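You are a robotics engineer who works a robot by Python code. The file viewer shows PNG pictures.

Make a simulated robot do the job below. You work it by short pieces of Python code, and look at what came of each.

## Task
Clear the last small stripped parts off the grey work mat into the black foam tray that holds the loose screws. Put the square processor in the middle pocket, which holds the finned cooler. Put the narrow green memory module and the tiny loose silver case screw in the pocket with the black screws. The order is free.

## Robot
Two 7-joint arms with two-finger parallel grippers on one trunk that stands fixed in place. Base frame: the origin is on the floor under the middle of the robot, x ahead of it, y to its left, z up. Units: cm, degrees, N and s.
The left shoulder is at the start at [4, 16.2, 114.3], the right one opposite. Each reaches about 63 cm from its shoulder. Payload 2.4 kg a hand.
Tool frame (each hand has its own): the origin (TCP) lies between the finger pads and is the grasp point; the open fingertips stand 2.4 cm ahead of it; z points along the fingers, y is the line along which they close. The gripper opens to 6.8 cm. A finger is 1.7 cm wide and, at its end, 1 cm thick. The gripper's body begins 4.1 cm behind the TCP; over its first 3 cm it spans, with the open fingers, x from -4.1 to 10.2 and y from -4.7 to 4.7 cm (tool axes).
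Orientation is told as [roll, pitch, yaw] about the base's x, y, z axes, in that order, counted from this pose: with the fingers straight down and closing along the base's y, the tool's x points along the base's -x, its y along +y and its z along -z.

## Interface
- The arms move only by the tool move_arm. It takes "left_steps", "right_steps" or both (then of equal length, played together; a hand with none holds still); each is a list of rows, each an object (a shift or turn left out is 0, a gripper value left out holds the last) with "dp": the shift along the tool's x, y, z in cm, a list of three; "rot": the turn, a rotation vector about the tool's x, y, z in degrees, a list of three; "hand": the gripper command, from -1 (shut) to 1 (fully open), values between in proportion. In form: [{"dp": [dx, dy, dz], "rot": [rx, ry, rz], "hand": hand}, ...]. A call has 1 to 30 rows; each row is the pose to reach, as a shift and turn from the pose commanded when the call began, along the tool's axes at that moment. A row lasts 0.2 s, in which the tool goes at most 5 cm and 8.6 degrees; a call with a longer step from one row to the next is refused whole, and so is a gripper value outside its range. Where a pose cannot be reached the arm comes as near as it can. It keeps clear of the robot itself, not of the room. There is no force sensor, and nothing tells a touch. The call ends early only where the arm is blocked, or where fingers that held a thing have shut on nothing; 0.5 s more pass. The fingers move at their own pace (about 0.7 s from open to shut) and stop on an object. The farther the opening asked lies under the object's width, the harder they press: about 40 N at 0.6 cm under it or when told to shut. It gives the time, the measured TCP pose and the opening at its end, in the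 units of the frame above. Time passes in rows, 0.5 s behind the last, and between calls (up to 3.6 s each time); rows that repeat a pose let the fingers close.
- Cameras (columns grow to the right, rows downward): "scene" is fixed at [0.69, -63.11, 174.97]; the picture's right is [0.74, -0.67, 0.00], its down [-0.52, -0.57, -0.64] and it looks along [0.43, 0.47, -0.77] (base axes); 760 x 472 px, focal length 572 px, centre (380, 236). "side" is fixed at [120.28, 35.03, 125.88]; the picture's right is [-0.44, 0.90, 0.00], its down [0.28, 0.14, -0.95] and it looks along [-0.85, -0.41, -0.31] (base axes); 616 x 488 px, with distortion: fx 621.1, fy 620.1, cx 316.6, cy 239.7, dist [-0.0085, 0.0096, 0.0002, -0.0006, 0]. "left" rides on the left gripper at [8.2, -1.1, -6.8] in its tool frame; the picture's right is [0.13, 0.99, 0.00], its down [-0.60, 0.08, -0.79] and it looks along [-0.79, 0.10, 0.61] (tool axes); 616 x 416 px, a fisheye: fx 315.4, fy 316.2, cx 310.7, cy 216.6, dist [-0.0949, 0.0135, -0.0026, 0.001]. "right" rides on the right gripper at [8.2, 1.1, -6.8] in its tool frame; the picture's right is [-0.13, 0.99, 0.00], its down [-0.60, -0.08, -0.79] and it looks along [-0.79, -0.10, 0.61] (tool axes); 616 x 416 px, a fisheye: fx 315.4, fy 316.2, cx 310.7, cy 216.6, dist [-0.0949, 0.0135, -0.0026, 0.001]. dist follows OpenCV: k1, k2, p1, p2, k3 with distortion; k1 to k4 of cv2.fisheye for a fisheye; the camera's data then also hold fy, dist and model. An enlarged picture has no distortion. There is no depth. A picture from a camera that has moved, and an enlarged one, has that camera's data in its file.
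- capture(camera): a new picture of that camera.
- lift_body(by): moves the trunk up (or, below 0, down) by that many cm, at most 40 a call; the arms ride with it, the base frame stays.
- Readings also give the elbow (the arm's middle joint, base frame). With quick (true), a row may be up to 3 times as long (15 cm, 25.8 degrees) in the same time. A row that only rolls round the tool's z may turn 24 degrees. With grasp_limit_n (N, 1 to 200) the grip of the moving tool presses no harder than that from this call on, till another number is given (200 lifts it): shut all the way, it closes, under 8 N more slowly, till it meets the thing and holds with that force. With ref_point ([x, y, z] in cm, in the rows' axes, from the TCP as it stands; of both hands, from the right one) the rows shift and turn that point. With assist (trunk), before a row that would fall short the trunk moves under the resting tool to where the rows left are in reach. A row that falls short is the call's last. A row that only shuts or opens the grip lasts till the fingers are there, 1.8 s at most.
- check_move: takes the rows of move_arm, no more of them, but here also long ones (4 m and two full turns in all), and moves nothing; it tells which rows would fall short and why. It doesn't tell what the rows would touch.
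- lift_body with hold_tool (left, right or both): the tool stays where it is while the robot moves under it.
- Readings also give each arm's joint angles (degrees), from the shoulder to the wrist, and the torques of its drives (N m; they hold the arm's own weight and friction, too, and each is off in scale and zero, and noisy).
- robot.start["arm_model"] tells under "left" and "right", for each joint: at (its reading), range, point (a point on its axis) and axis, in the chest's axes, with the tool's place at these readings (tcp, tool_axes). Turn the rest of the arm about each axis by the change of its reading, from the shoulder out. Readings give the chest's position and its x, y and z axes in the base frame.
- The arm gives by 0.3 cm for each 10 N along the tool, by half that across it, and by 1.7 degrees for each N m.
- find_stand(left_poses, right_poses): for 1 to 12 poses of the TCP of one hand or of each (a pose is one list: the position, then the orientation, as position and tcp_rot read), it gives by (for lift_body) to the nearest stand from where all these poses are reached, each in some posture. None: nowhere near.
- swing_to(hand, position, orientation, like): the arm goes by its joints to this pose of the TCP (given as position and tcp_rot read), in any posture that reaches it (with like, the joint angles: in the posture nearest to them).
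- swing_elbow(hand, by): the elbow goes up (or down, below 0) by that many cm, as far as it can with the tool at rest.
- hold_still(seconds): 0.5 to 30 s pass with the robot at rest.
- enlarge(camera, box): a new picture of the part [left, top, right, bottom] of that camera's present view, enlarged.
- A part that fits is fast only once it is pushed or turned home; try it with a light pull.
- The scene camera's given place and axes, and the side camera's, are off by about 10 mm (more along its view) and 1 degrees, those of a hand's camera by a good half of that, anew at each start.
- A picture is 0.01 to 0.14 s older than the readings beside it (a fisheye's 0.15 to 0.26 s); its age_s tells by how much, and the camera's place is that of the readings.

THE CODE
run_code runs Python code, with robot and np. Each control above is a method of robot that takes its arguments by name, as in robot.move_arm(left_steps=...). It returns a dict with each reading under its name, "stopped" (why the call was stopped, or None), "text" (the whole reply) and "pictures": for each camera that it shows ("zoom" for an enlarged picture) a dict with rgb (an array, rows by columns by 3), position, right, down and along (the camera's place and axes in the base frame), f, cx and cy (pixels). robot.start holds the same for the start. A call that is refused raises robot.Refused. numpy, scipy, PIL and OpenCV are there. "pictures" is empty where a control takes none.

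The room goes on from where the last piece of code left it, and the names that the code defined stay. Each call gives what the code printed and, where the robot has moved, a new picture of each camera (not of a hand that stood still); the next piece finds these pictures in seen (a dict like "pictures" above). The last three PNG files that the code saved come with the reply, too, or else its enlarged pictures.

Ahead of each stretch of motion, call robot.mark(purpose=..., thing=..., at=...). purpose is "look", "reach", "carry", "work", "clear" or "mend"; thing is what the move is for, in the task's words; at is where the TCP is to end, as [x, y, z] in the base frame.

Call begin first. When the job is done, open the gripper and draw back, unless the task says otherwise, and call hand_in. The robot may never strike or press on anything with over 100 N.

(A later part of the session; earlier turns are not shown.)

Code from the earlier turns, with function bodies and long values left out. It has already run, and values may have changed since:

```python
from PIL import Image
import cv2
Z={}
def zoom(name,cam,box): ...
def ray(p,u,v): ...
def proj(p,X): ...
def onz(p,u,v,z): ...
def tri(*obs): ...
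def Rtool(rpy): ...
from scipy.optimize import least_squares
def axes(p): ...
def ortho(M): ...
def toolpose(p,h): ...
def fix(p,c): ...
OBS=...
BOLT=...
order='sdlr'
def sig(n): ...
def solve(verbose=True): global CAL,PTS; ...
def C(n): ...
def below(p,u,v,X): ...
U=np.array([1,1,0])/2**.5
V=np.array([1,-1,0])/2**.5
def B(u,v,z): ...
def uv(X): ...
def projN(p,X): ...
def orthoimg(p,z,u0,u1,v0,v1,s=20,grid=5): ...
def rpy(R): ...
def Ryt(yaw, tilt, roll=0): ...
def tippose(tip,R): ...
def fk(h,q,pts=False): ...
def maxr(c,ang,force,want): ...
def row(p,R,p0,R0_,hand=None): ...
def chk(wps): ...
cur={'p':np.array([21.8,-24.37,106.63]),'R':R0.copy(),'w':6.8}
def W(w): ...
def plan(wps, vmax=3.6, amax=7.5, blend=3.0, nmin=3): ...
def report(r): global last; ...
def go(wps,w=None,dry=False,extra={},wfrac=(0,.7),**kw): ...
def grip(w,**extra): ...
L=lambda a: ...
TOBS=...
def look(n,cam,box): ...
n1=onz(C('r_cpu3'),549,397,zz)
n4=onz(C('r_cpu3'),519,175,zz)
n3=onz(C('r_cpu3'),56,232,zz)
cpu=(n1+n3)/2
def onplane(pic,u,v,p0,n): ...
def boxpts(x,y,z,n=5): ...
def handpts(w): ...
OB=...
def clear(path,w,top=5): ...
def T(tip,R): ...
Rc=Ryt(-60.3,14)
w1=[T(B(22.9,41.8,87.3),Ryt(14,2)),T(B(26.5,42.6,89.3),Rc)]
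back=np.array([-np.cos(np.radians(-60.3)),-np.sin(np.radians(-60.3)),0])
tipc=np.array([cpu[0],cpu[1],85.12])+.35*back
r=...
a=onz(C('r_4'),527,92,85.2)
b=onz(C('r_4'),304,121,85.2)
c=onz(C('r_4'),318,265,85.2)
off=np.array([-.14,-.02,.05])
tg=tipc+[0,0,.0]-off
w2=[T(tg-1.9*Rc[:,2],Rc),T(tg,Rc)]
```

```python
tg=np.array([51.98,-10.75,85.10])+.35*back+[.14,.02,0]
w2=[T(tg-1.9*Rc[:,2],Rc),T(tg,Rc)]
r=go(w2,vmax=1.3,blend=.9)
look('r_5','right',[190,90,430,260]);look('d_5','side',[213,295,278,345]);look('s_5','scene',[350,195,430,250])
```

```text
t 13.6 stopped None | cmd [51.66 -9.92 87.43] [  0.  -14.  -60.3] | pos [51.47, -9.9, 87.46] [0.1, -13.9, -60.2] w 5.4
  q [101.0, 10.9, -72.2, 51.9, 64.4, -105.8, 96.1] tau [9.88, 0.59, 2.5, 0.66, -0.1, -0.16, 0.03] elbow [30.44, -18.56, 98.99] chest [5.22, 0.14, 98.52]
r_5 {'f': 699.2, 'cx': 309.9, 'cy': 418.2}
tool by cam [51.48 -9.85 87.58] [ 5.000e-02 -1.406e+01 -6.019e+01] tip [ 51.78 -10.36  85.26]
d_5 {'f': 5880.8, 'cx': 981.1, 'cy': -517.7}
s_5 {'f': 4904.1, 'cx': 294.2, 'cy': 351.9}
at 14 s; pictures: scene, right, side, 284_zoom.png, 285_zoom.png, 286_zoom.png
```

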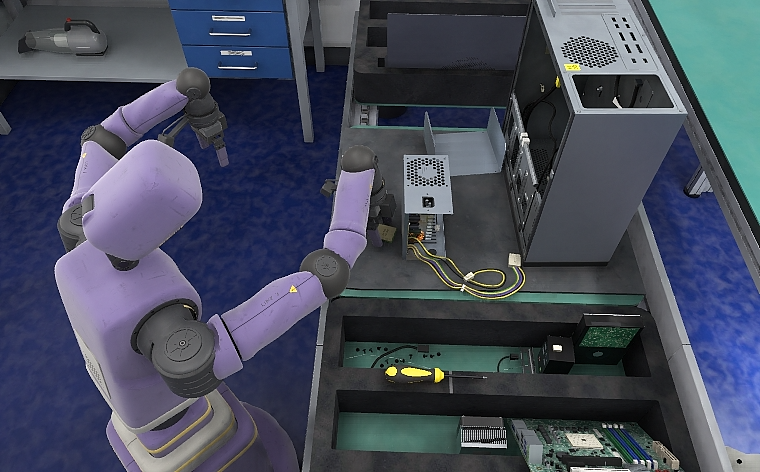

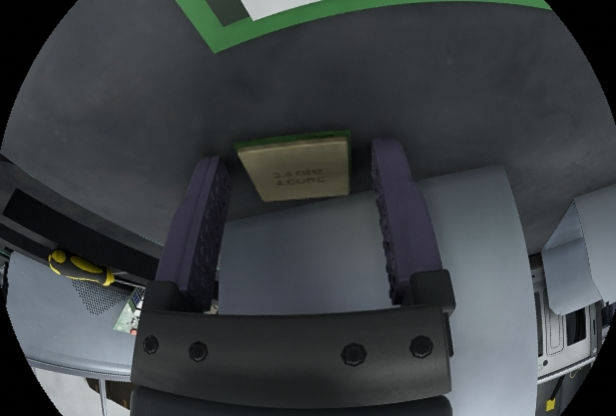

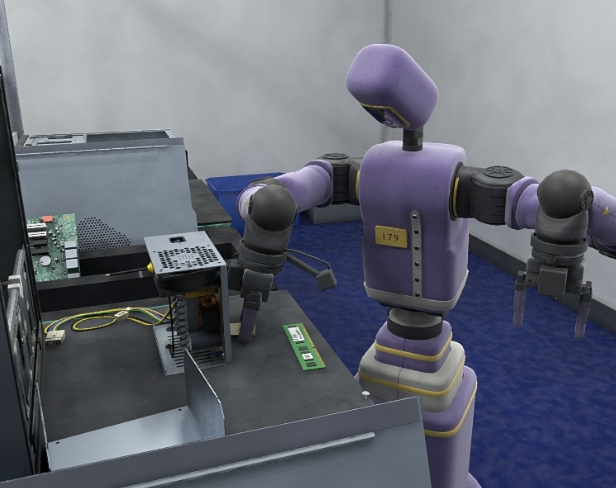

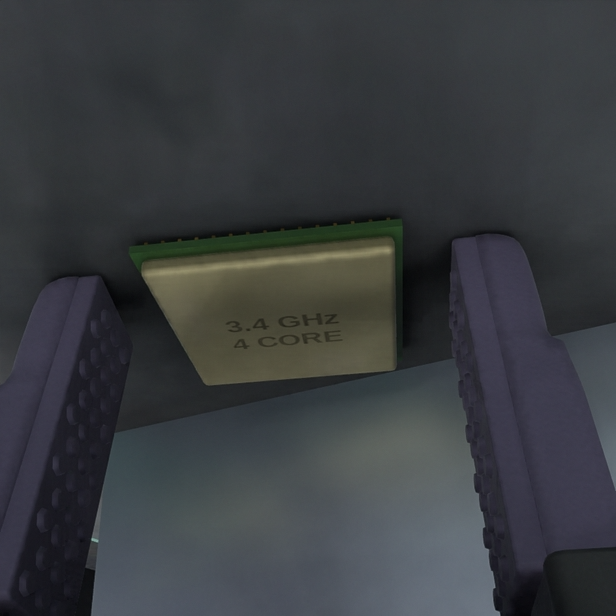

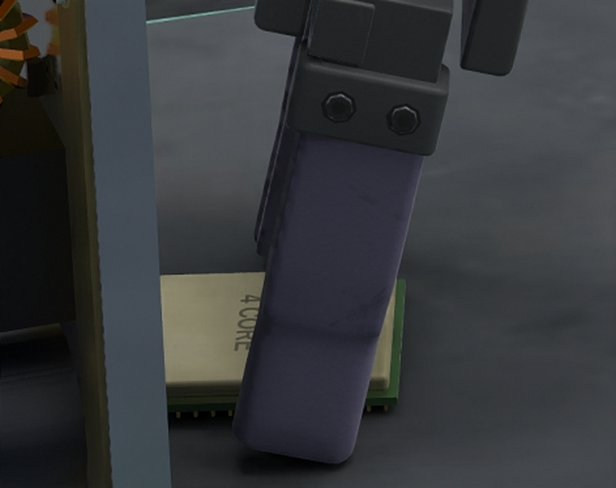

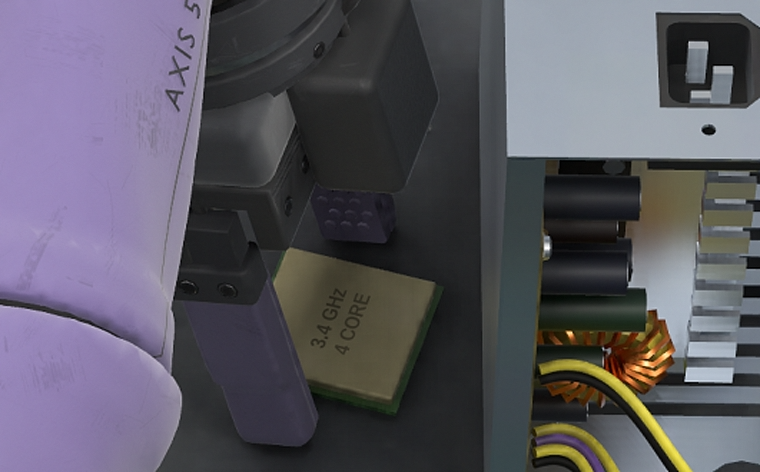

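```python
p,R=toolpose(Z['r_5'],'right')
for z in(85.1,85.2,85.3):
    a=onz(C('r_5'),402,226,z);b=onz(C('r_5'),128,253,z);print(z,np.linalg.norm(a-b).round(3),(R.T@(a-p)).round(2),(R.T@(b-p)).round(2))
print('low corner',onplane(C('d_5'),340,463,p+R@[0,3.6,0],R[:,1]).round(2))
r=grip(0,grasp_limit_n=12)
look('r_6','right',[190,90,430,260])
```

```text
85.1 4.156 [1.29 2.02 2.24] [ 1.31 -2.14  2.23]
85.2 4.094 [1.38 2.01 2.11] [ 1.41 -2.08  2.1 ]
85.3 4.032 [1.48 2.   1.99] [ 1.5  -2.03  1.98]
low corner [54.55 -7.96 84.95]
t 15.2 stopped None | cmd [51.66 -9.92 87.43] [  0.  -14.  -60.3] | pos [51.42, -9.91, 87.47] [0.0, -14.0, -60.2] w 3.96
  q [101.0, 10.8, -72.2, 51.8, 64.3, -105.8, 96.1] tau [10.25, -0.5, 2.37, 0.83, -0.01, 0.11, 0.03] elbow [30.44, -18.56, 98.99] chest [5.19, 0.12, 98.52]
r_6 {'f': 699.2, 'cx': 309.9, 'cy': 418.2}
tool by cam [51.4  -9.91 87.6 ] [ -0.11 -14.14 -60.17] tip [ 51.69 -10.42  85.28]
at 15 s; pictures: scene, right, side, 289_zoom.png
```

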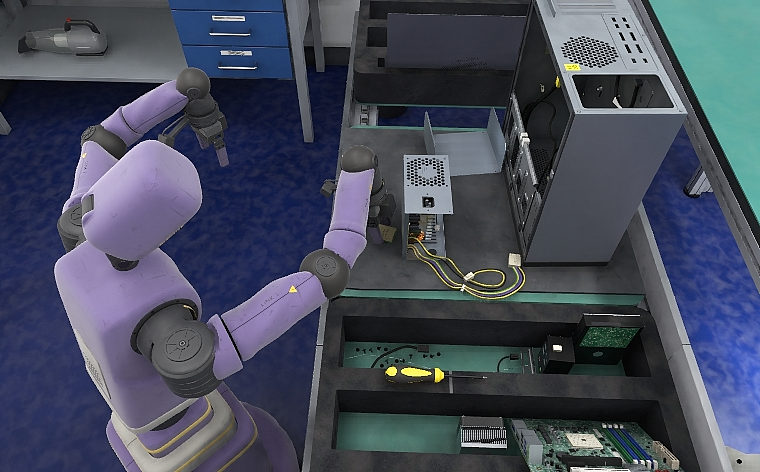

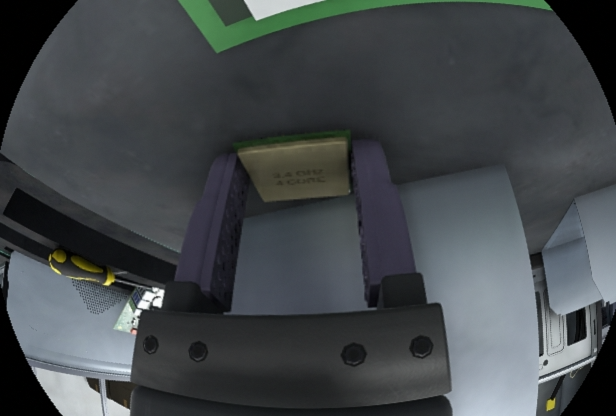

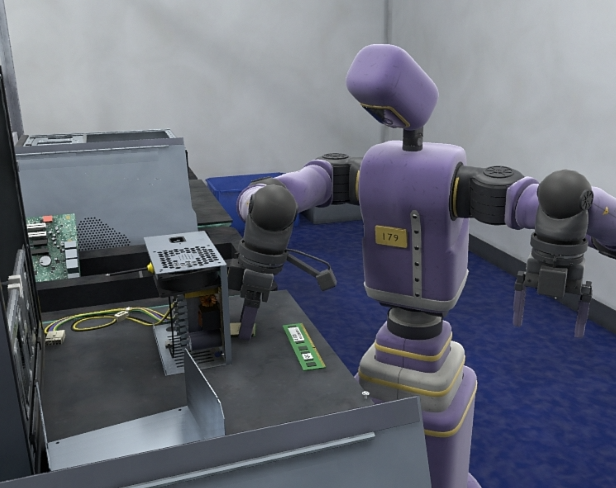

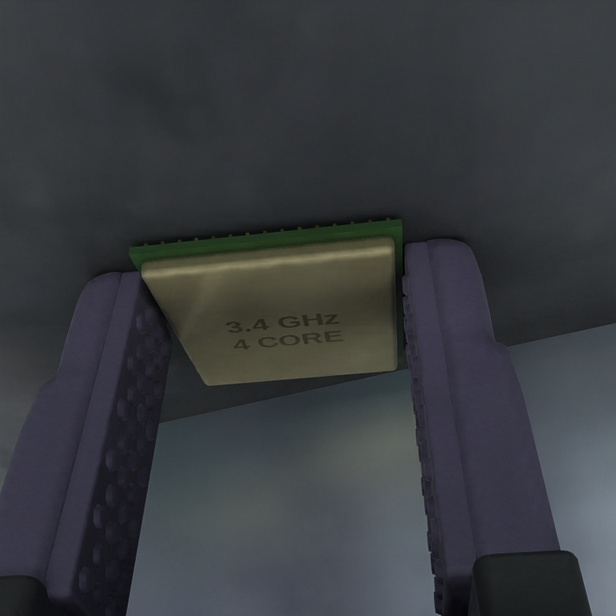

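```python
Rp=Ryt(-45,14);ofs=np.array([.17,0,0])
w3=[T(B(28.9,43.0,88.3),Rc),T(B(17,43.5,92.5),Ryt(-55,14)),T(B(-9.3,51,92.5)+ofs,Rp),T(B(-9.3,51,85)+ofs,Rp)]
path=go(w3,dry=True,vmax=2.8,blend=3);clear(path,4.0,8)
robot.mark(purpose='carry',thing='square processor',at=L(T(B(-9.3,51,74.6),Rp)[0]))
r=go(w3,vmax=2.8,blend=3)
look('r_7','right',[130,10,470,260]);look('s_7','scene',[310,290,600,472])
```

```text
21 rows every row is in reach
21 rows [(('finger', 'mat'), (0.69, 0)), (('box', 'psu'), (1.04, 0)), (('finger', 'div1'), (1.77, 20)), (('finger', 'div2'), (2.04, 20)), (('finger', 'psu'), (2.19, 0)), (('finger', 'driver'), (2.28, 20)), (('body', 'psu'), (2.51, 0)), (('wrist', 'psu'), (2.88, 0))]
t 20.3 stopped None | cmd [ 29.25 -42.23  87.33] [ -0. -14. -45.] | pos [29.07, -42.32, 87.26] [0.1, -13.8, -45.1] w 3.96
  q [122.5, 101.7, -94.9, 110.3, 80.3, -98.3, 51.7] tau [2.77, -2.87, 3.82, 0.22, -0.07, 0.1, 0.01] elbow [4.46, -40.5, 97.04] chest [5.08, 0.1, 98.54]
r_7 {'f': 373.8, 'cx': 336.5, 'cy': 469.3}
tool by cam [ 29.21 -42.32  87.3 ] [ -0.08 -13.87 -45.04] tip [ 29.61 -42.73  84.97]
s_7 {'f': 1482.0, 'cx': 185.5, 'cy': -140.0}
at 20 s; pictures: scene, right, side, 294_zoom.png, 295_zoom.png
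```

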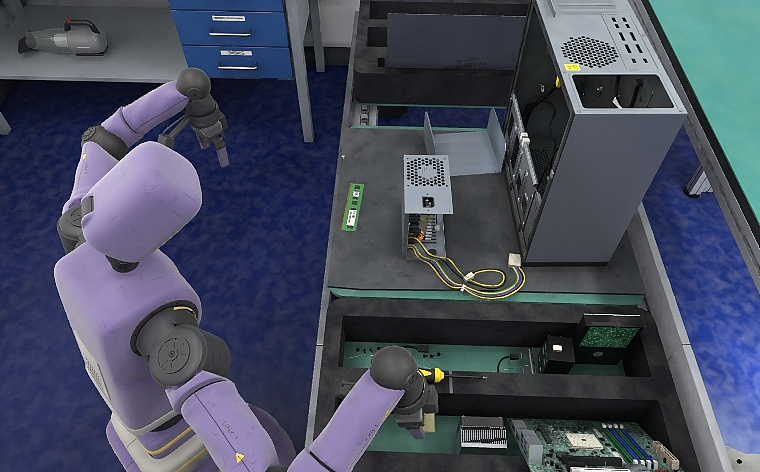

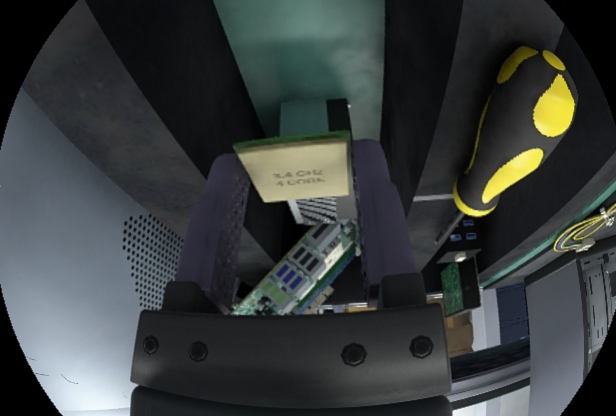

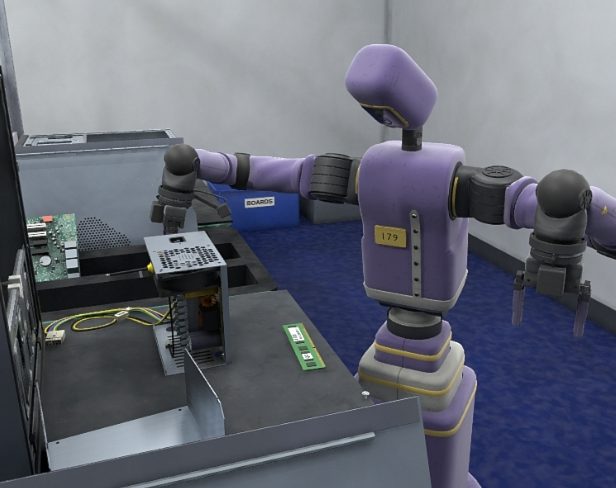

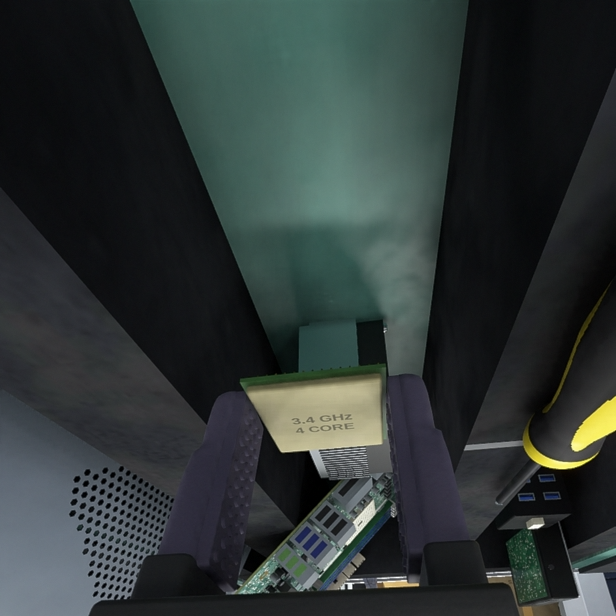

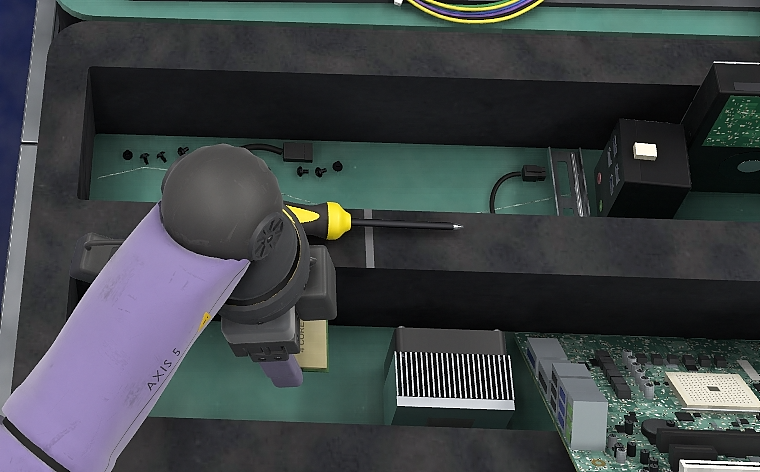

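```python
c7=C('r_7')
print('top',[uv(onz(c7,u,v,84.08)) for u,v in((616,105),(466,446),(0,187),(205,420))])
for z in(74.1,74.3):print('floor',[uv(onz(c7,u,v,z)) for u,v in((131,0),(270,345),(468,0),(425,360))])
print('cooler',uv(onz(c7,300,326,74.2)),uv(onz(c7,383,320,74.2)))
print(below(C('s2'),96,134,PTS['k1']),below(C('s2'),79,317,PTS['k3']))
# floor edge on the divider side by two cameras
def plane(pic,a,b):
    o,d1=ray(pic,*a);_,d2=ray(pic,*b);n=np.cross(d1,d2);return o,n/np.linalg.norm(n)
o,n=plane(c7,(468,0),(425,360))
print([uv(onplane(C('s2'),u,v,o,n)) for u,v in((79,317),(390,328))])
p,R=toolpose(Z['r_7'],'right')
print('cam corner',R.T@(onplane(C('s_7'),70,272,p+R@[0,-.3,0],R[:,1])-p))
w4=[T(B(-9.3,51,74.55)+[.1,0,0],Rp)]
clear(go(w4,dry=True,vmax=1.6),5.0,8)
```

```text
top [array([-3.58, 45.09, 84.08]), array([-3.78, 56.58, 84.08]), array([-14.01,  44.79,  84.08]), array([-13.89,  52.74,  84.08])]
floor [array([-13.94,  45.18,  74.1 ]), array([-13.99,  59.72,  74.1 ]), array([-3.93, 46.53, 74.1 ]), array([-3.82, 62.76, 74.1 ])]
floor [array([-13.87,  45.14,  74.3 ]), array([-13.91,  59.51,  74.3 ]), array([-3.97, 46.47, 74.3 ]), array([-3.86, 62.52, 74.3 ])]
cooler [-11.69  58.33  74.2 ] [-6.67 58.61 74.2 ]
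[ 33.37494445 -19.19181453  74.11017871] [ 23.06117451 -29.30721534  74.19687549]
[array([-3.55, 36.85, 71.99]), array([-3.21, 59.27, 71.17])]
cam corner [10.67969808 -0.3        -9.44960214]
9 rows every row is in reach
9 rows [(('finger', 'floor'), (0.09, 8)), (('slider', 'div1'), (0.65, 4)), (('slider', 'div2'), (0.86, 7)), (('finger', 'div1'), (0.89, 2)), (('finger', 'div2'), (1.12, 7)), (('cam', 'endwall'), (1.14, 8)), (('body', 'div1'), (1.22, 5)), (('body', 'div2'), (1.42, 7))]
at 20 s; pictures: scene, side
```

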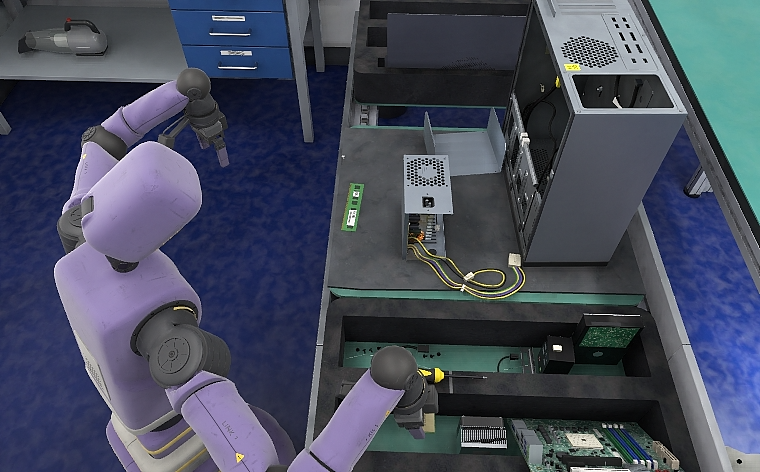

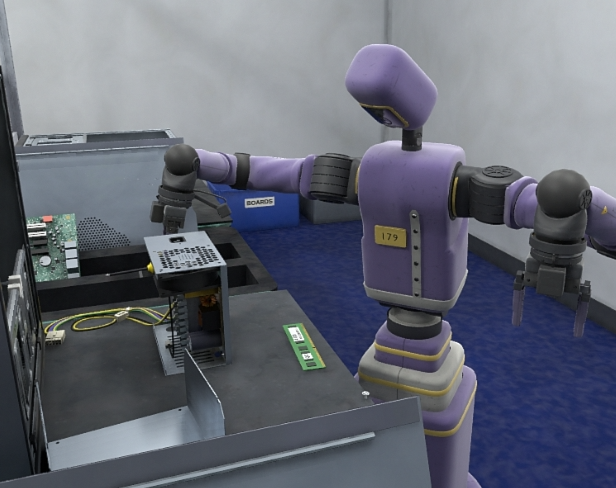

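```python
im=np.clip(Z['r_7']['rgb'].astype(float)*2.2,0,255).astype('u1').copy()
for u,z in((-4.4,84.08),(-14.26,84.08),(-4.4,74.2),(-14.26,74.2),(-.13,84.08)):
    for v in np.arange(42,70,2):
        q=proj(c7,B(u,v,z));cv2.circle(im,(int(q[0]),int(q[1])),2,(255,0,0),-1)
q=proj(c7,PTS['sd']);cv2.circle(im,(int(q[0]),int(q[1])),2,(0,255,0),-1)
Image.fromarray(im).save('a.png')
zoom('s_7b','scene',[335,340,460,445]);im=Z['s_7b']['rgb'].copy()
for pt in[(x,-3.05,2.4) for x in(-.85,.85)]+[(x,-3.58,z) for x in(-1.87,1.87) for z in(-4.1,)]+[(-4.1,-1.7,-4.1)]:
    q=proj(C('s_7b'),p+R@pt);cv2.circle(im,(int(q[0]),int(q[1])),2,(255,0,0),-1)
Image.fromarray(im).save('b.png')
```

```text
s_7b {'f': 2568.8, 'cx': 301.3, 'cy': -467.5}
at 20 s; pictures: a.png, b.png
```

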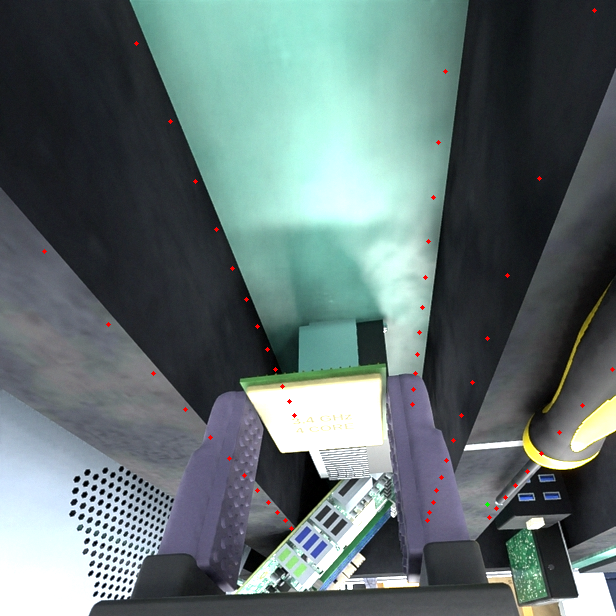

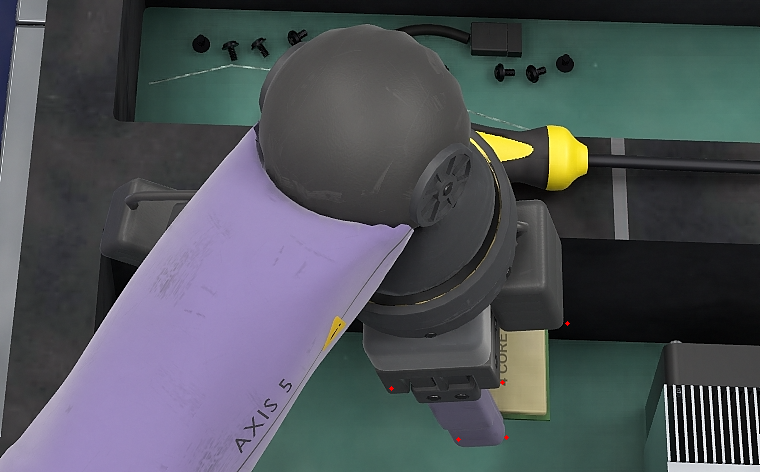

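```python
OBS['sd']+=[('r_7',498,503)];OBS['stripe']=[('s_7b',615,240),('r_7',467,445)]
OBS['bs']=[('s_p1',394,232),('r_p1',283,382)]
TOBS+=[('s_7b','r_7','right',(0,-2.9,2.4),479,446),('s_7b','r_7','right',(-1.87,-3.47,-4.1),499,387),('s_7b','r_7','right',(1.87,-3.47,-4.1),390,393)]
LOBS=[('r_7',616,105,'k3',0),('r_7',466,446,'k3',0),('r_7',0,187,'k4',0),('r_7',205,420,'k4',0),('r_7',131,0,'k4',1),('r_7',270,345,'k4',1),('r_7',468,0,'k3',1),('r_7',425,360,'k3',1),
('s2',79,317,'k3',1),('s2',390,328,'k3',1),('s2',96,134,'k1',1),('s2',545,148,'k1',1),('s2',690,86,'k1',0),('s2',550,216,'k2',0),('s2',750,281,'k3',0),('s2',380,425,'k4',0)]
def solve():
    global CAL,PTS,BB
    names=list(OBS)
    x0=np.concatenate([np.zeros(24),[1.5,1.3,2.5,-5,0,0,74.2,0]]+[tri(*[(Z[n],u,v) for n,u,v in OBS[k]])[0] for k in names])
    def res(x,show=False):
        c={k:x[6*i:6*i+6] for i,k in enumerate(order)};b=x[24:32];P=dict(zip(names,x[32:].reshape(-1,3)));F={}
        def g(n):
            if n not in F:F[n]=fix(Z[n],c[n[0]])
            return F[n]
        r=[]
        for k in order:r+=list(c[k]/((1 if k in'sd' else .6)*np.array([.7,.7,1.2,.7,.7,.7])))
        r+=[b[4]/.1,b[5]/.1]
        for k in names:
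            for n,u,v in OBS[k]:
                s=sig(n)
                if n[0] in'lr':s=np.hypot(s,.05*Z[n]['f']/max(5,np.linalg.norm(x0[32+3*names.index(k):][:3]-Z[n]['position'])))
                e=proj(g(n),P[k])-[u,v];r+=list(e/s)
                if show and np.abs(e/s).max()>1.5:print(k,n,e.round(1))
        for n,pn,h,pt,u,v in TOBS:
            p,R=toolpose(Z[pn],h);pt=np.array(pt)+[np.sign(pt[0])*b[5],np.sign(pt[1])*b[4],0]
            e=proj(g(n),p+R@pt)-[u,v];r+=list(e/3)
            if show and np.abs(e).max()>3:print(n,pt,e.round(1))
        for n,h,i,u,v in BOLT:
            p,R=toolpose(Z[n],h);e=proj(g(n),p+R@[b[0],np.sign(i)*b[abs(i)],b[3]])-[u,v];r+=list(e/1.5)
        for n,u,v,k,fl in LOBS:
            X=onz(g(n),u,v,b[6] if fl else P[k][2]);e=(X-P[k])@(U-np.radians(b[7])*V);r.append(e/.08)
            if show and abs(e)>.12:print('line',n,u,v,round(e,2))
        for grp,s in(('ABCD',.02),(('k1','k2','k3','k4'),.03),(('p1','p2','p3','p4'),.05)):
            zs=[P[k][2] for k in grp];r+=list((zs-np.mean(zs))/s)
        r+=[(P['A'][2]-P['st'][2]-.2)/.07,(P['A'][2]-P['c1'][2]+.05)/.1]
        return np.array(r)
    s=least_squares(res,x0,loss='soft_l1',f_scale=2)
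    CAL={k:s.x[6*i:6*i+6] for i,k in enumerate(order)};PTS=dict(zip(names,s.x[32:].reshape(-1,3)));BB=s.x[24:32]
    res(s.x,True);print('cost',s.cost,'b',BB.round(2))
    for k in order:print(k,CAL[k].round(2))
    for k in names:print(k,PTS[k].round(2),uv(PTS[k]))
solve()
```

```text
sh r_f1 [-0.1  3.9]
d_rf [-0.80108536 -3.44224795  2.4       ] [ 4.1 -1. ]
d_rf [ 0.80108536 -3.44224795  2.4       ] [ 2.8 -3.8]
s_lf [-0.80108536  3.44224795  2.4       ] [-2.7 -3.2]
r_f [ 0.80108536 -3.44224795  2.4       ] [ 1.1 -3.7]
l_f [-0.80108536 -3.44224795  2.4       ] [ 0.3 -3.4]
s_7b [-1.82108536 -3.51224795 -4.1       ] [-1.2  4. ]
s_7b [ 1.82108536 -3.51224795 -4.1       ] [-0.8  3.4]
line r_7 616 105 0.26
cost 42.40639272996386 b [ 1.920e+00  1.540e+00  2.800e+00 -4.900e+00  4.000e-02 -5.000e-02
  7.431e+01  2.500e-01]
s [ 0.74  0.14  0.05 -0.52  0.5   0.3 ]
d [ 0.17 -0.2  -0.21 -0.12 -0.36  0.37]
l [-0.39  0.04 -0.25 -0.08 -0.73 -0.19]
r [ 0.44 -0.13  0.89  0.27  0.18 -0.51]
A [56.12  4.75 85.11] [43.04 36.32 85.11]
B [58.06  2.5  85.12] [42.82 39.29 85.12]
C [47.96 -6.23 85.12] [29.51 38.32 85.12]
D [46.02 -3.96 85.11] [29.74 35.34 85.11]
sh [60.23 11.95 85.69] [51.04 34.14 85.69]
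st [60.29 11.99 84.87] [51.11 34.16 84.87]
c1 [ 47.16 -11.65  85.19] [25.12 41.58 85.19]
c4 [ 43.54 -13.3   85.22] [21.38 40.19 85.22]
c3 [ 45.16 -16.93  85.29] [19.96 43.9  85.29]
p1 [60.3  -6.96 98.88] [37.72 47.56 98.88]
p2 [ 66.49 -12.95  98.89] [37.86 56.18 98.89]
p3 [ 56.13 -23.67  98.89] [22.95 56.42 98.89]
p4 [ 49.91 -17.81  98.87] [22.7  47.89 98.87]
k1 [ 33.57 -19.12  84.13] [10.22 37.26 84.13]
k2 [ 26.35 -26.33  84.12] [2.000e-02 3.725e+01 8.412e+01]
k3 [ 23.47 -29.22  84.14] [-4.07 37.26 84.14]
k4 [ 16.51 -36.27  84.12] [-13.97  37.32  84.12]
sd [ 43.43 -45.12  84.86] [-1.19 62.62 84.86]
c2 [ 48.8  -15.29  85.25] [23.7  45.32 85.25]
stripe [ 36.96 -42.61  84.16] [-4.   56.26 84.16]
bs [ 44.98 -33.52  74.68] [ 8.1  55.51 74.68]
at 20 s; pictures: none, as the robot has not moved
```

```python
OB.update({'wallmat':((10.22,14),(33,95),(70,84.15)),'div1':((-4.05,.1),(33,95),(70,84.15)),'div2':((-18.3,-13.9),(33,95),(70,84.15)),'endwall':((-30,12),(33,37.3),(70,84.15)),'driver':((-3.3,0),(45,55.2),(84,87.2)),'shaft':((-2,-.9),(55,62.8),(84,85.8)),'floor':((-30,12),(33,95),(70,74.33)),'mat':((14.5,58),(33.1,95),(70,84.87))})
w4=[T(B(-9.0,51.3,82)+[.1,0,0],Rp),T(B(-9.0,51.3,74.65)+[.1,0,0],Rp)]
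r=go(w4,vmax=1.5)
look('r_8','right',[190,90,430,260]);look('s_8','scene',[325,350,525,472])
```

```text
t 22.6 stopped None | cmd [ 29.6  -42.23  76.98] [ -0. -14. -45.] | pos [29.45, -42.3, 77.12] [0.1, -13.8, -45.1] w 3.96
  q [115.4, 102.6, -112.8, 109.9, 72.6, -74.7, 55.7] tau [2.63, -2.53, 3.64, 0.05, -0.09, 0.18, 0.06] elbow [4.0, -40.26, 96.17] chest [5.11, 0.04, 98.45]
r_8 {'f': 699.2, 'cx': 309.9, 'cy': 418.2}
tool by cam [ 29.37 -42.29  77.14] [ 2.000e-02 -1.392e+01 -4.496e+01] tip [ 29.78 -42.7   74.81]
s_8 {'f': 2171.5, 'cx': 209.0, 'cy': -424.8}
at 23 s; pictures: scene, right, side, 302_zoom.png, 303_zoom.png
```

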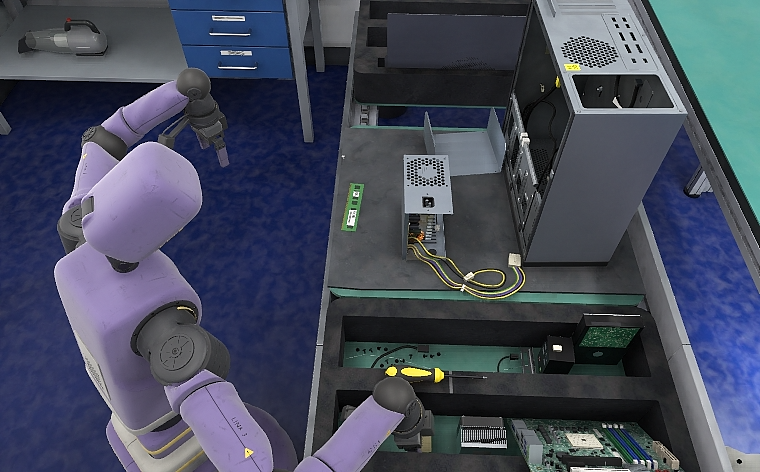

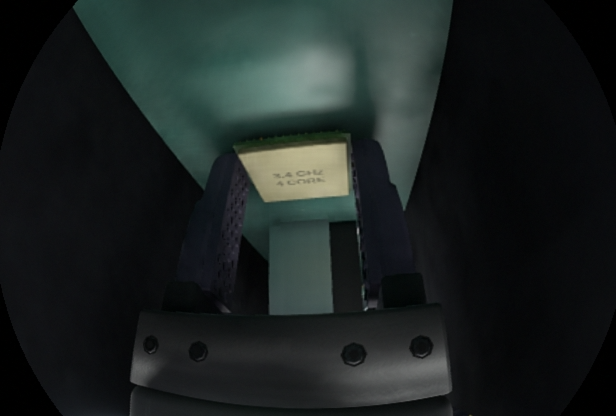

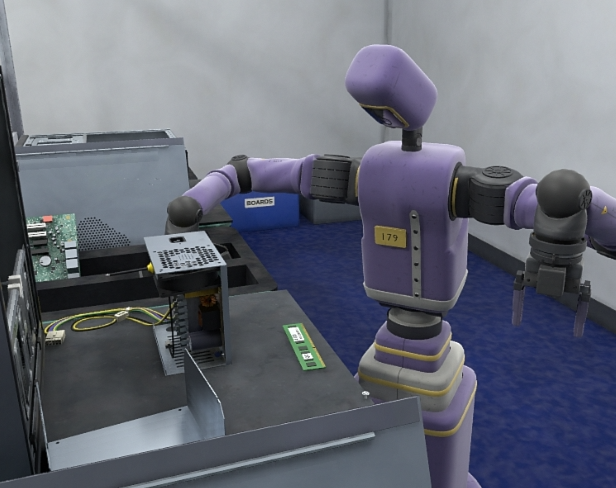

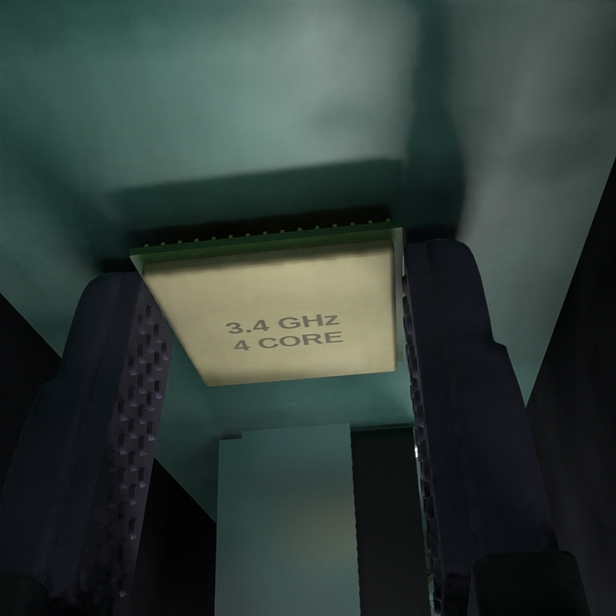

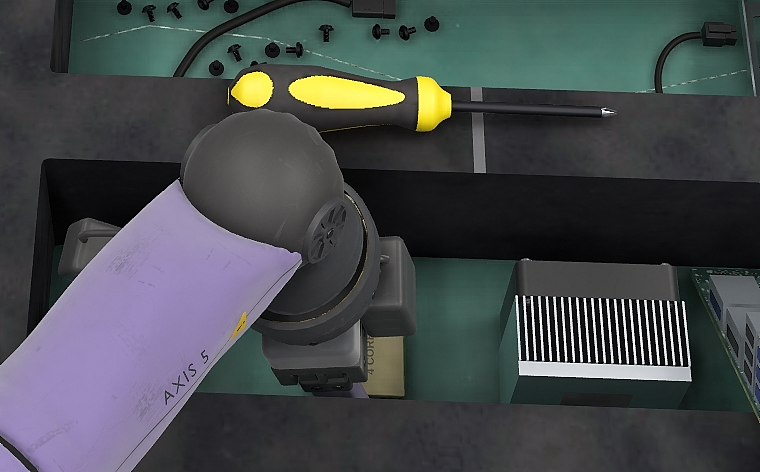

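```python
c8=C('r_8');c7=C('r_7')
for z in(74.0,74.2,74.4,74.6):
    a=[uv(onz(c8,u,v,z))[:2] for u,v in((0,293),(216,522),(616,157),(526,432))];b=[uv(onz(c7,u,v,z))[:2] for u,v in((131,0),(270,345),(468,0),(425,360))]
    print(z,np.array(a).tolist(),round(a[2][0]-a[0][0],2),round(b[2][0]-b[0][0],2))
for z in(74.7,74.8,74.9):
    a=onz(c8,402,228,z);b=onz(c8,129,255,z);print(z,np.linalg.norm(a-b).round(3))
```

```text
74.0 [[-14.26, 51.61], [-14.12, 66.95], [-4.14, 49.82], [-3.78, 59.97]] 10.12 9.99
74.2 [[-14.08, 51.34], [-13.94, 66.26], [-4.23, 49.6], [-3.89, 59.47]] 9.85 9.88
74.4 [[-13.9, 51.07], [-13.76, 65.57], [-4.33, 49.38], [-4.0, 58.97]] 9.57 9.77
74.6 [[-13.72, 50.8], [-13.59, 64.88], [-4.43, 49.16], [-4.11, 58.47]] 9.29 9.65
74.7 4.06
74.8 3.998
74.9 3.936
at 23 s; pictures: none, as the robot has not moved
```

```python
p1=cur['p']+[0,0,-.25]
r=robot.move_arm(right_steps=[row(p1,cur['R'],cur['p'],cur['R'])]);cur['p']=p1;report(r)
up=T(B(-9.0,51.0,88.5)+[.1,0,0],Rp)
robot.mark(purpose='clear',thing='square processor',at=L(up[0]))
r=grip(4.8)
if r['right_gripper_width']>4.6:
    r=go([T(B(-9.0,51.3,83)+[.1,0,0],Rp),up],vmax=2.6)
look('s_9','scene',[310,140,600,472])
```

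```text
t 23.2 stopped None | cmd [ 29.6  -42.23  76.73] [ -0. -14. -45.] | pos [29.31, -42.29, 76.82] [0.0, -13.8, -45.1] w 3.96
  q [115.0, 102.3, -113.3, 109.7, 72.4, -73.9, 56.0] tau [2.56, -2.35, 3.8, 0.2, -0.12, 0.14, 0.04] elbow [4.21, -40.15, 96.32] chest [5.11, 0.04, 98.45]
t 23.7 stopped None | cmd [ 29.6  -42.23  76.73] [ -0. -14. -45.] | pos [29.42, -42.25, 76.79] [0.0, -13.8, -45.1] w 4.84
  q [115.0, 102.4, -113.2, 109.9, 72.4, -74.0, 56.2] tau [2.98, -1.98, 3.77, 0.21, -0.03, 0.09, 0.0] elbow [4.21, -40.15, 96.32] chest [5.1, 0.05, 98.45]
t 25.8 stopped None | cmd [ 29.39 -42.02  90.83] [ -0. -14. -45.] | pos [29.22, -42.17, 90.84] [0.1, -13.8, -45.1] w 4.84
  q [123.2, 98.1, -87.5, 107.3, 82.8, -106.0, 51.2] tau [3.36, -2.5, 3.79, -0.21, -0.08, 0.04, -0.02] elbow [5.97, -40.4, 97.67] chest [5.11, 0.05, 98.45]
s_9 {'f': 812.4, 'cx': 273.4, 'cy': 136.5}
at 26 s; pictures: scene, right, side, 309_zoom.png
```

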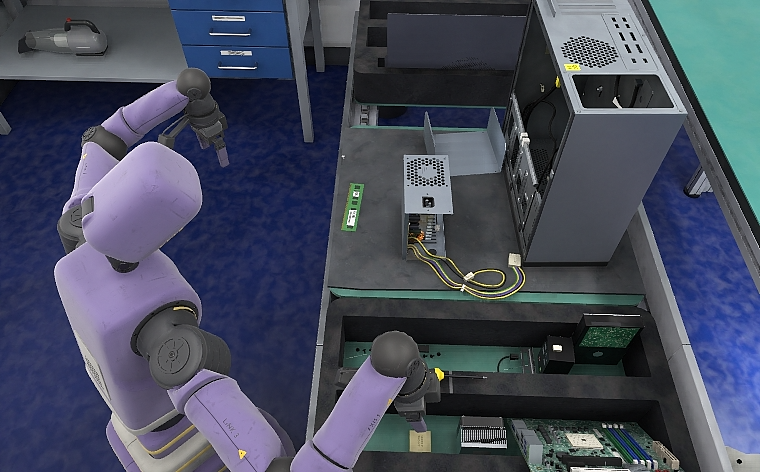

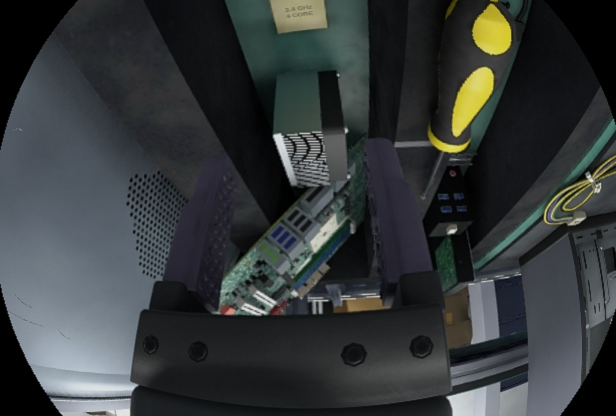

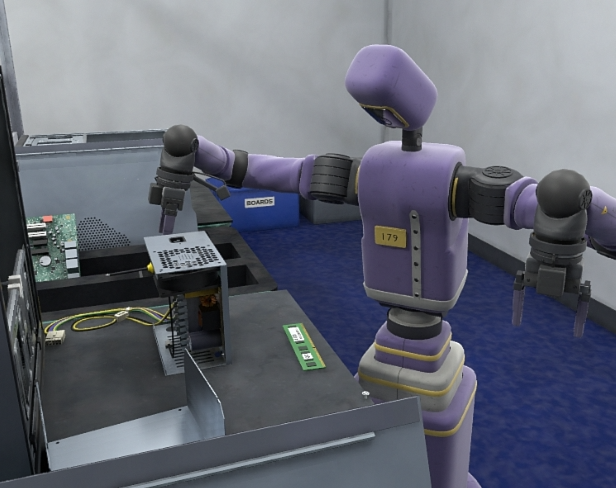

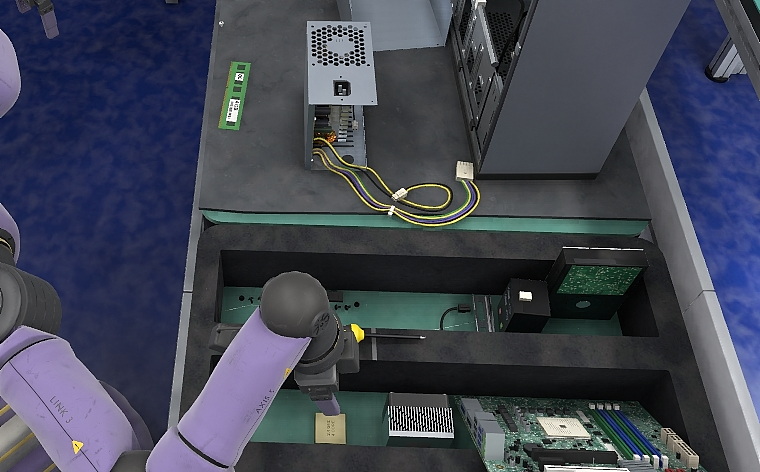

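```python
ram=sum(PTS[k] for k in'ABCD')/4;e=PTS['A']-PTS['D']+PTS['B']-PTS['C'];yr=np.degrees(np.arctan2(e[1],e[0]));er=e/np.linalg.norm(e);print(ram,yr)
Rr=Ryt(yr,10);tipr=np.array([ram[0],ram[1],85.0])-.2*er+ofs
w5=[T(B(-7.8,49.8,91.3),Ryt(-42,14)),T(B(14,41.5,91.5),Ryt(0,12)),T(tipr-2.8*Rr[:,2],Rr)]
path=go(w5,dry=True,vmax=3.4);clear(path,4.8,6)
```

```text
[52.03903404 -0.73432688 85.11474259] 40.79985319863584
17 rows every row is in reach
17 rows [(('finger', 'driver'), (2.54, 0)), (('finger', 'mat'), (2.74, 16)), (('finger', 'psu'), (4.41, 11)), (('body', 'psu'), (4.46, 11)), (('slider', 'psu'), (4.56, 11)), (('box', 'psu'), (4.59, 10))]
at 26 s; pictures: scene, side
```

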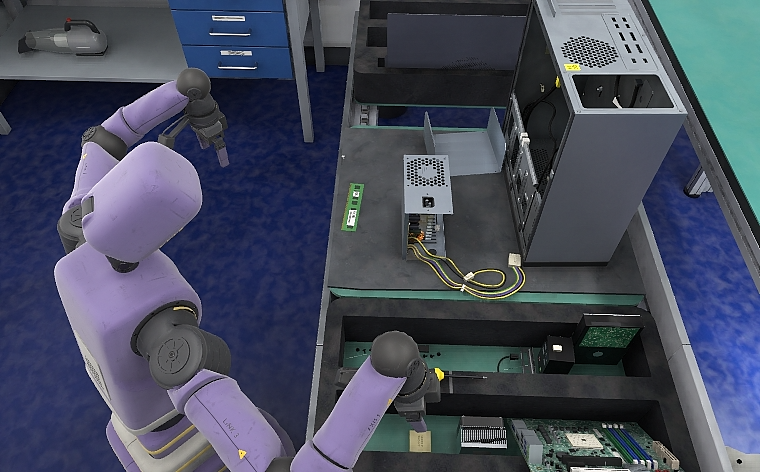

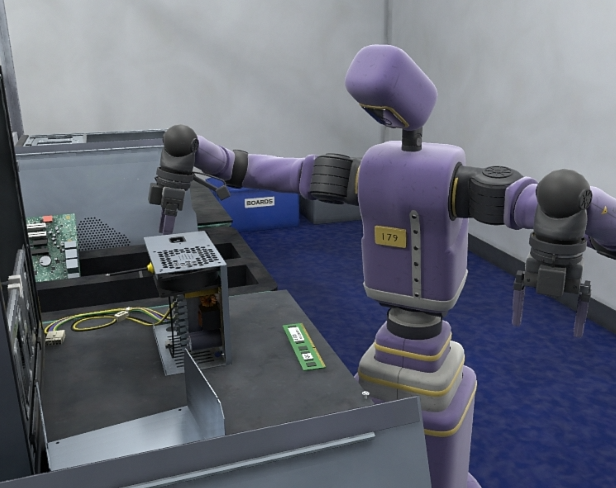

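```python
robot.mark(purpose='reach',thing='narrow green memory module',at=L(T(tipr,Rr)[0]))
r=go(w5,vmax=3.4)
look('r_10','right',[190,0,430,260]);look('d_10','side',[262,300,392,410]);look('s_10','scene',[300,150,430,240])
```

```text
t 30.3 stopped None | cmd [51.37 -1.46 90.12] [  0.  -10.   40.8] | pos [51.02, -1.47, 89.86] [0.2, -9.9, 40.9] w 4.84
  q [111.9, 5.9, -89.1, 46.7, 96.6, -88.8, 0.5] tau [10.36, -0.23, 2.61, -0.49, 0.09, 0.07, -0.03] elbow [30.04, -16.31, 102.87] chest [5.36, 0.22, 98.48]
r_10 {'f': 553.8, 'cx': 310.0, 'cy': 533.8}
tool by cam [50.99 -1.55 89.87] [  0.12 -10.04  40.96] tip [51.3  -1.28 87.51]
d_10 {'f': 2747.2, 'cx': 261.8, 'cy': -267.4}
s_10 {'f': 2997.0, 'cx': 458.7, 'cy': 451.0}
at 30 s; pictures: scene, right, side, 315_zoom.png, 316_zoom.png, 317_zoom.png
```

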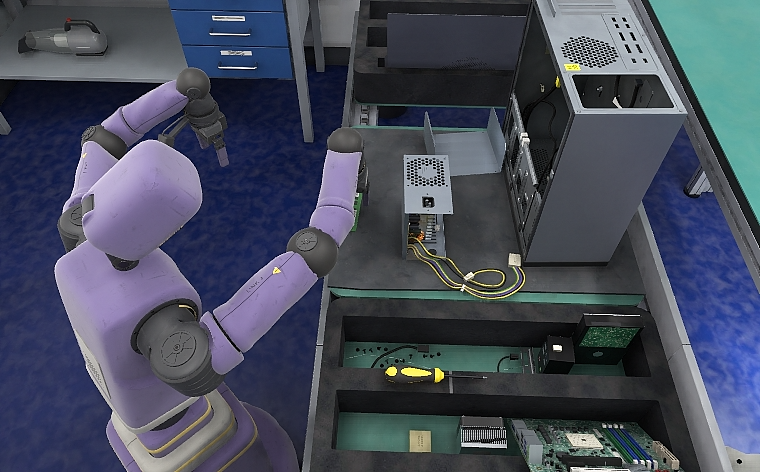

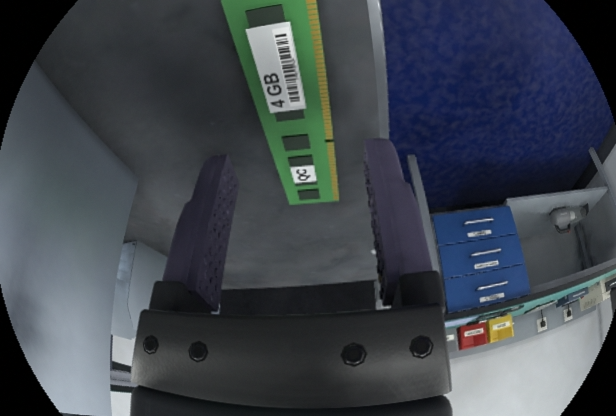

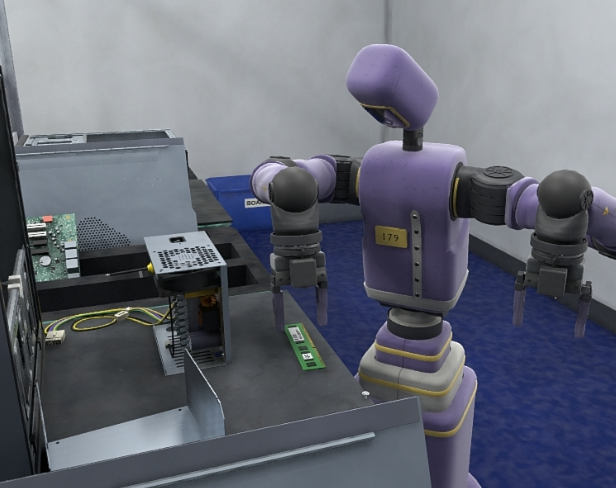

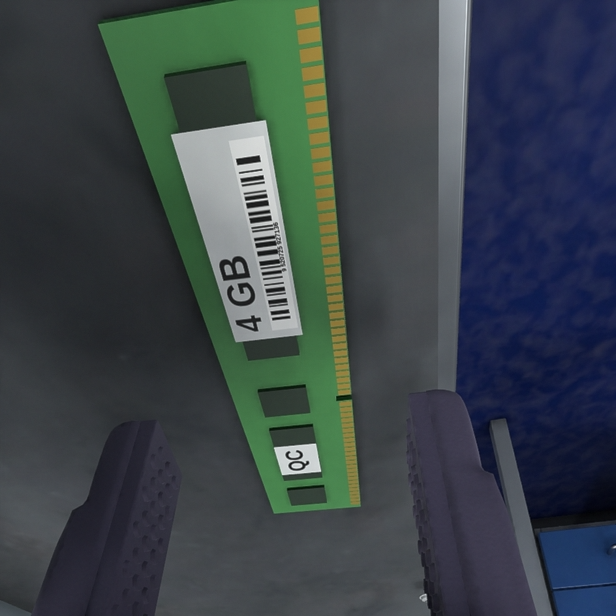

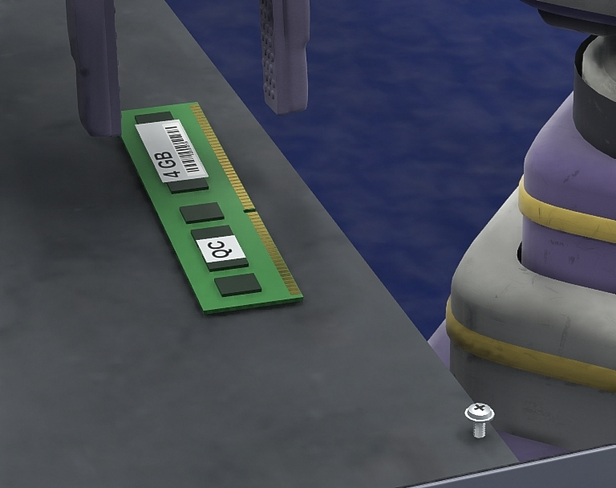

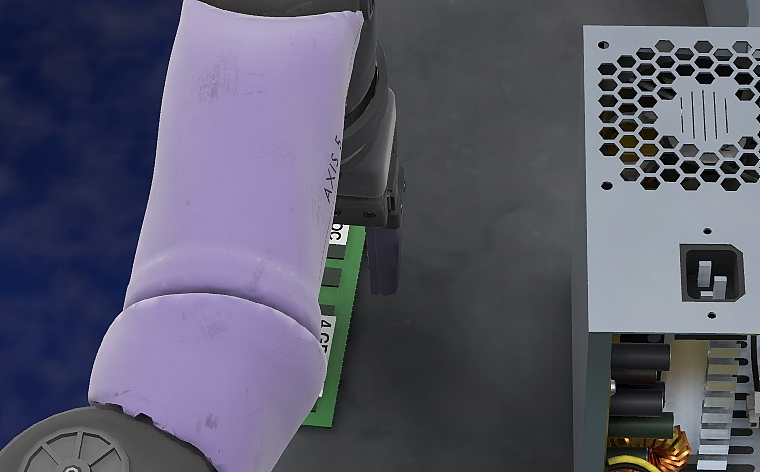

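```python
c=C('r_10')
for z in(85.0,85.1,85.2):
    a=onz(c,360,506,z);b=onz(c,274,514,z);cc=onz(c,99,23,z);d=onz(c,319,0,z)
    n=np.array([-er[1],er[0],0])
    print(z,a.round(2),b.round(2),cc.round(2),'len',np.linalg.norm(b-cc).round(2),'lat',[round((x-ram)@n,2) for x in(a,b,cc,d)])
p,R=toolpose(Z['r_10'],'right')
for y in(-2.46,2.46):
    print(proj(C('d_10'),p+R@[-.8,y,2.4]).round(1),proj(C('d_10'),p+R@[.8,y,2.4]).round(1))
print('pcb bottom',below(C('d_ram'),294,462,PTS['B']))
```

```text
85.0 [55.94  4.51 85.  ] [57.95  2.32 85.  ] [47.87 -6.38 85.  ] len 13.31 lat [np.float64(1.42), np.float64(-1.55), np.float64(-1.55), np.float64(1.4)]
85.1 [55.81  4.4  85.1 ] [57.8   2.23 85.1 ] [47.82 -6.37 85.1 ] len 13.18 lat [np.float64(1.42), np.float64(-1.52), np.float64(-1.51), np.float64(1.4)]
85.2 [55.68  4.29 85.2 ] [57.65  2.15 85.2 ] [47.78 -6.37 85.2 ] len 13.04 lat [np.float64(1.42), np.float64(-1.48), np.float64(-1.48), np.float64(1.41)]
[122.8 133.6] [112.5 119.8]
[276.5 113.9] [263.6 100.6]
pcb bottom [58.06642187  2.49143651 84.98198464]
at 30 s; pictures: none, as the robot has not moved
```

```python
r=go([T(tipr-.08*n,Rr)],vmax=.9)
look('r_11','right',[200,60,420,260]);look('d_11','side',[268,315,343,375])
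```

```text
t 32.0 stopped None | cmd [51.79 -1.2  87.36] [  0.  -10.   40.8] | pos [51.45, -1.32, 87.5] [0.0, -9.8, 40.9] w 4.84
  q [108.7, 4.8, -89.6, 45.0, 94.8, -86.2, -0.3] tau [9.07, 0.49, 1.79, 0.03, 0.08, 0.03, 0.07] elbow [30.06, -15.65, 101.56] chest [5.3, 0.03, 98.42]
r_11 {'f': 736.9, 'cx': 310.2, 'cy': 472.9}
tool by cam [51.51 -1.32 87.39] [-2.000e-02 -9.870e+00  4.095e+01] tip [51.83 -1.05 85.03]
d_11 {'f': 5033.4, 'cx': 397.8, 'cy': -611.2}
at 32 s; pictures: scene, right, side, 321_zoom.png, 322_zoom.png
```

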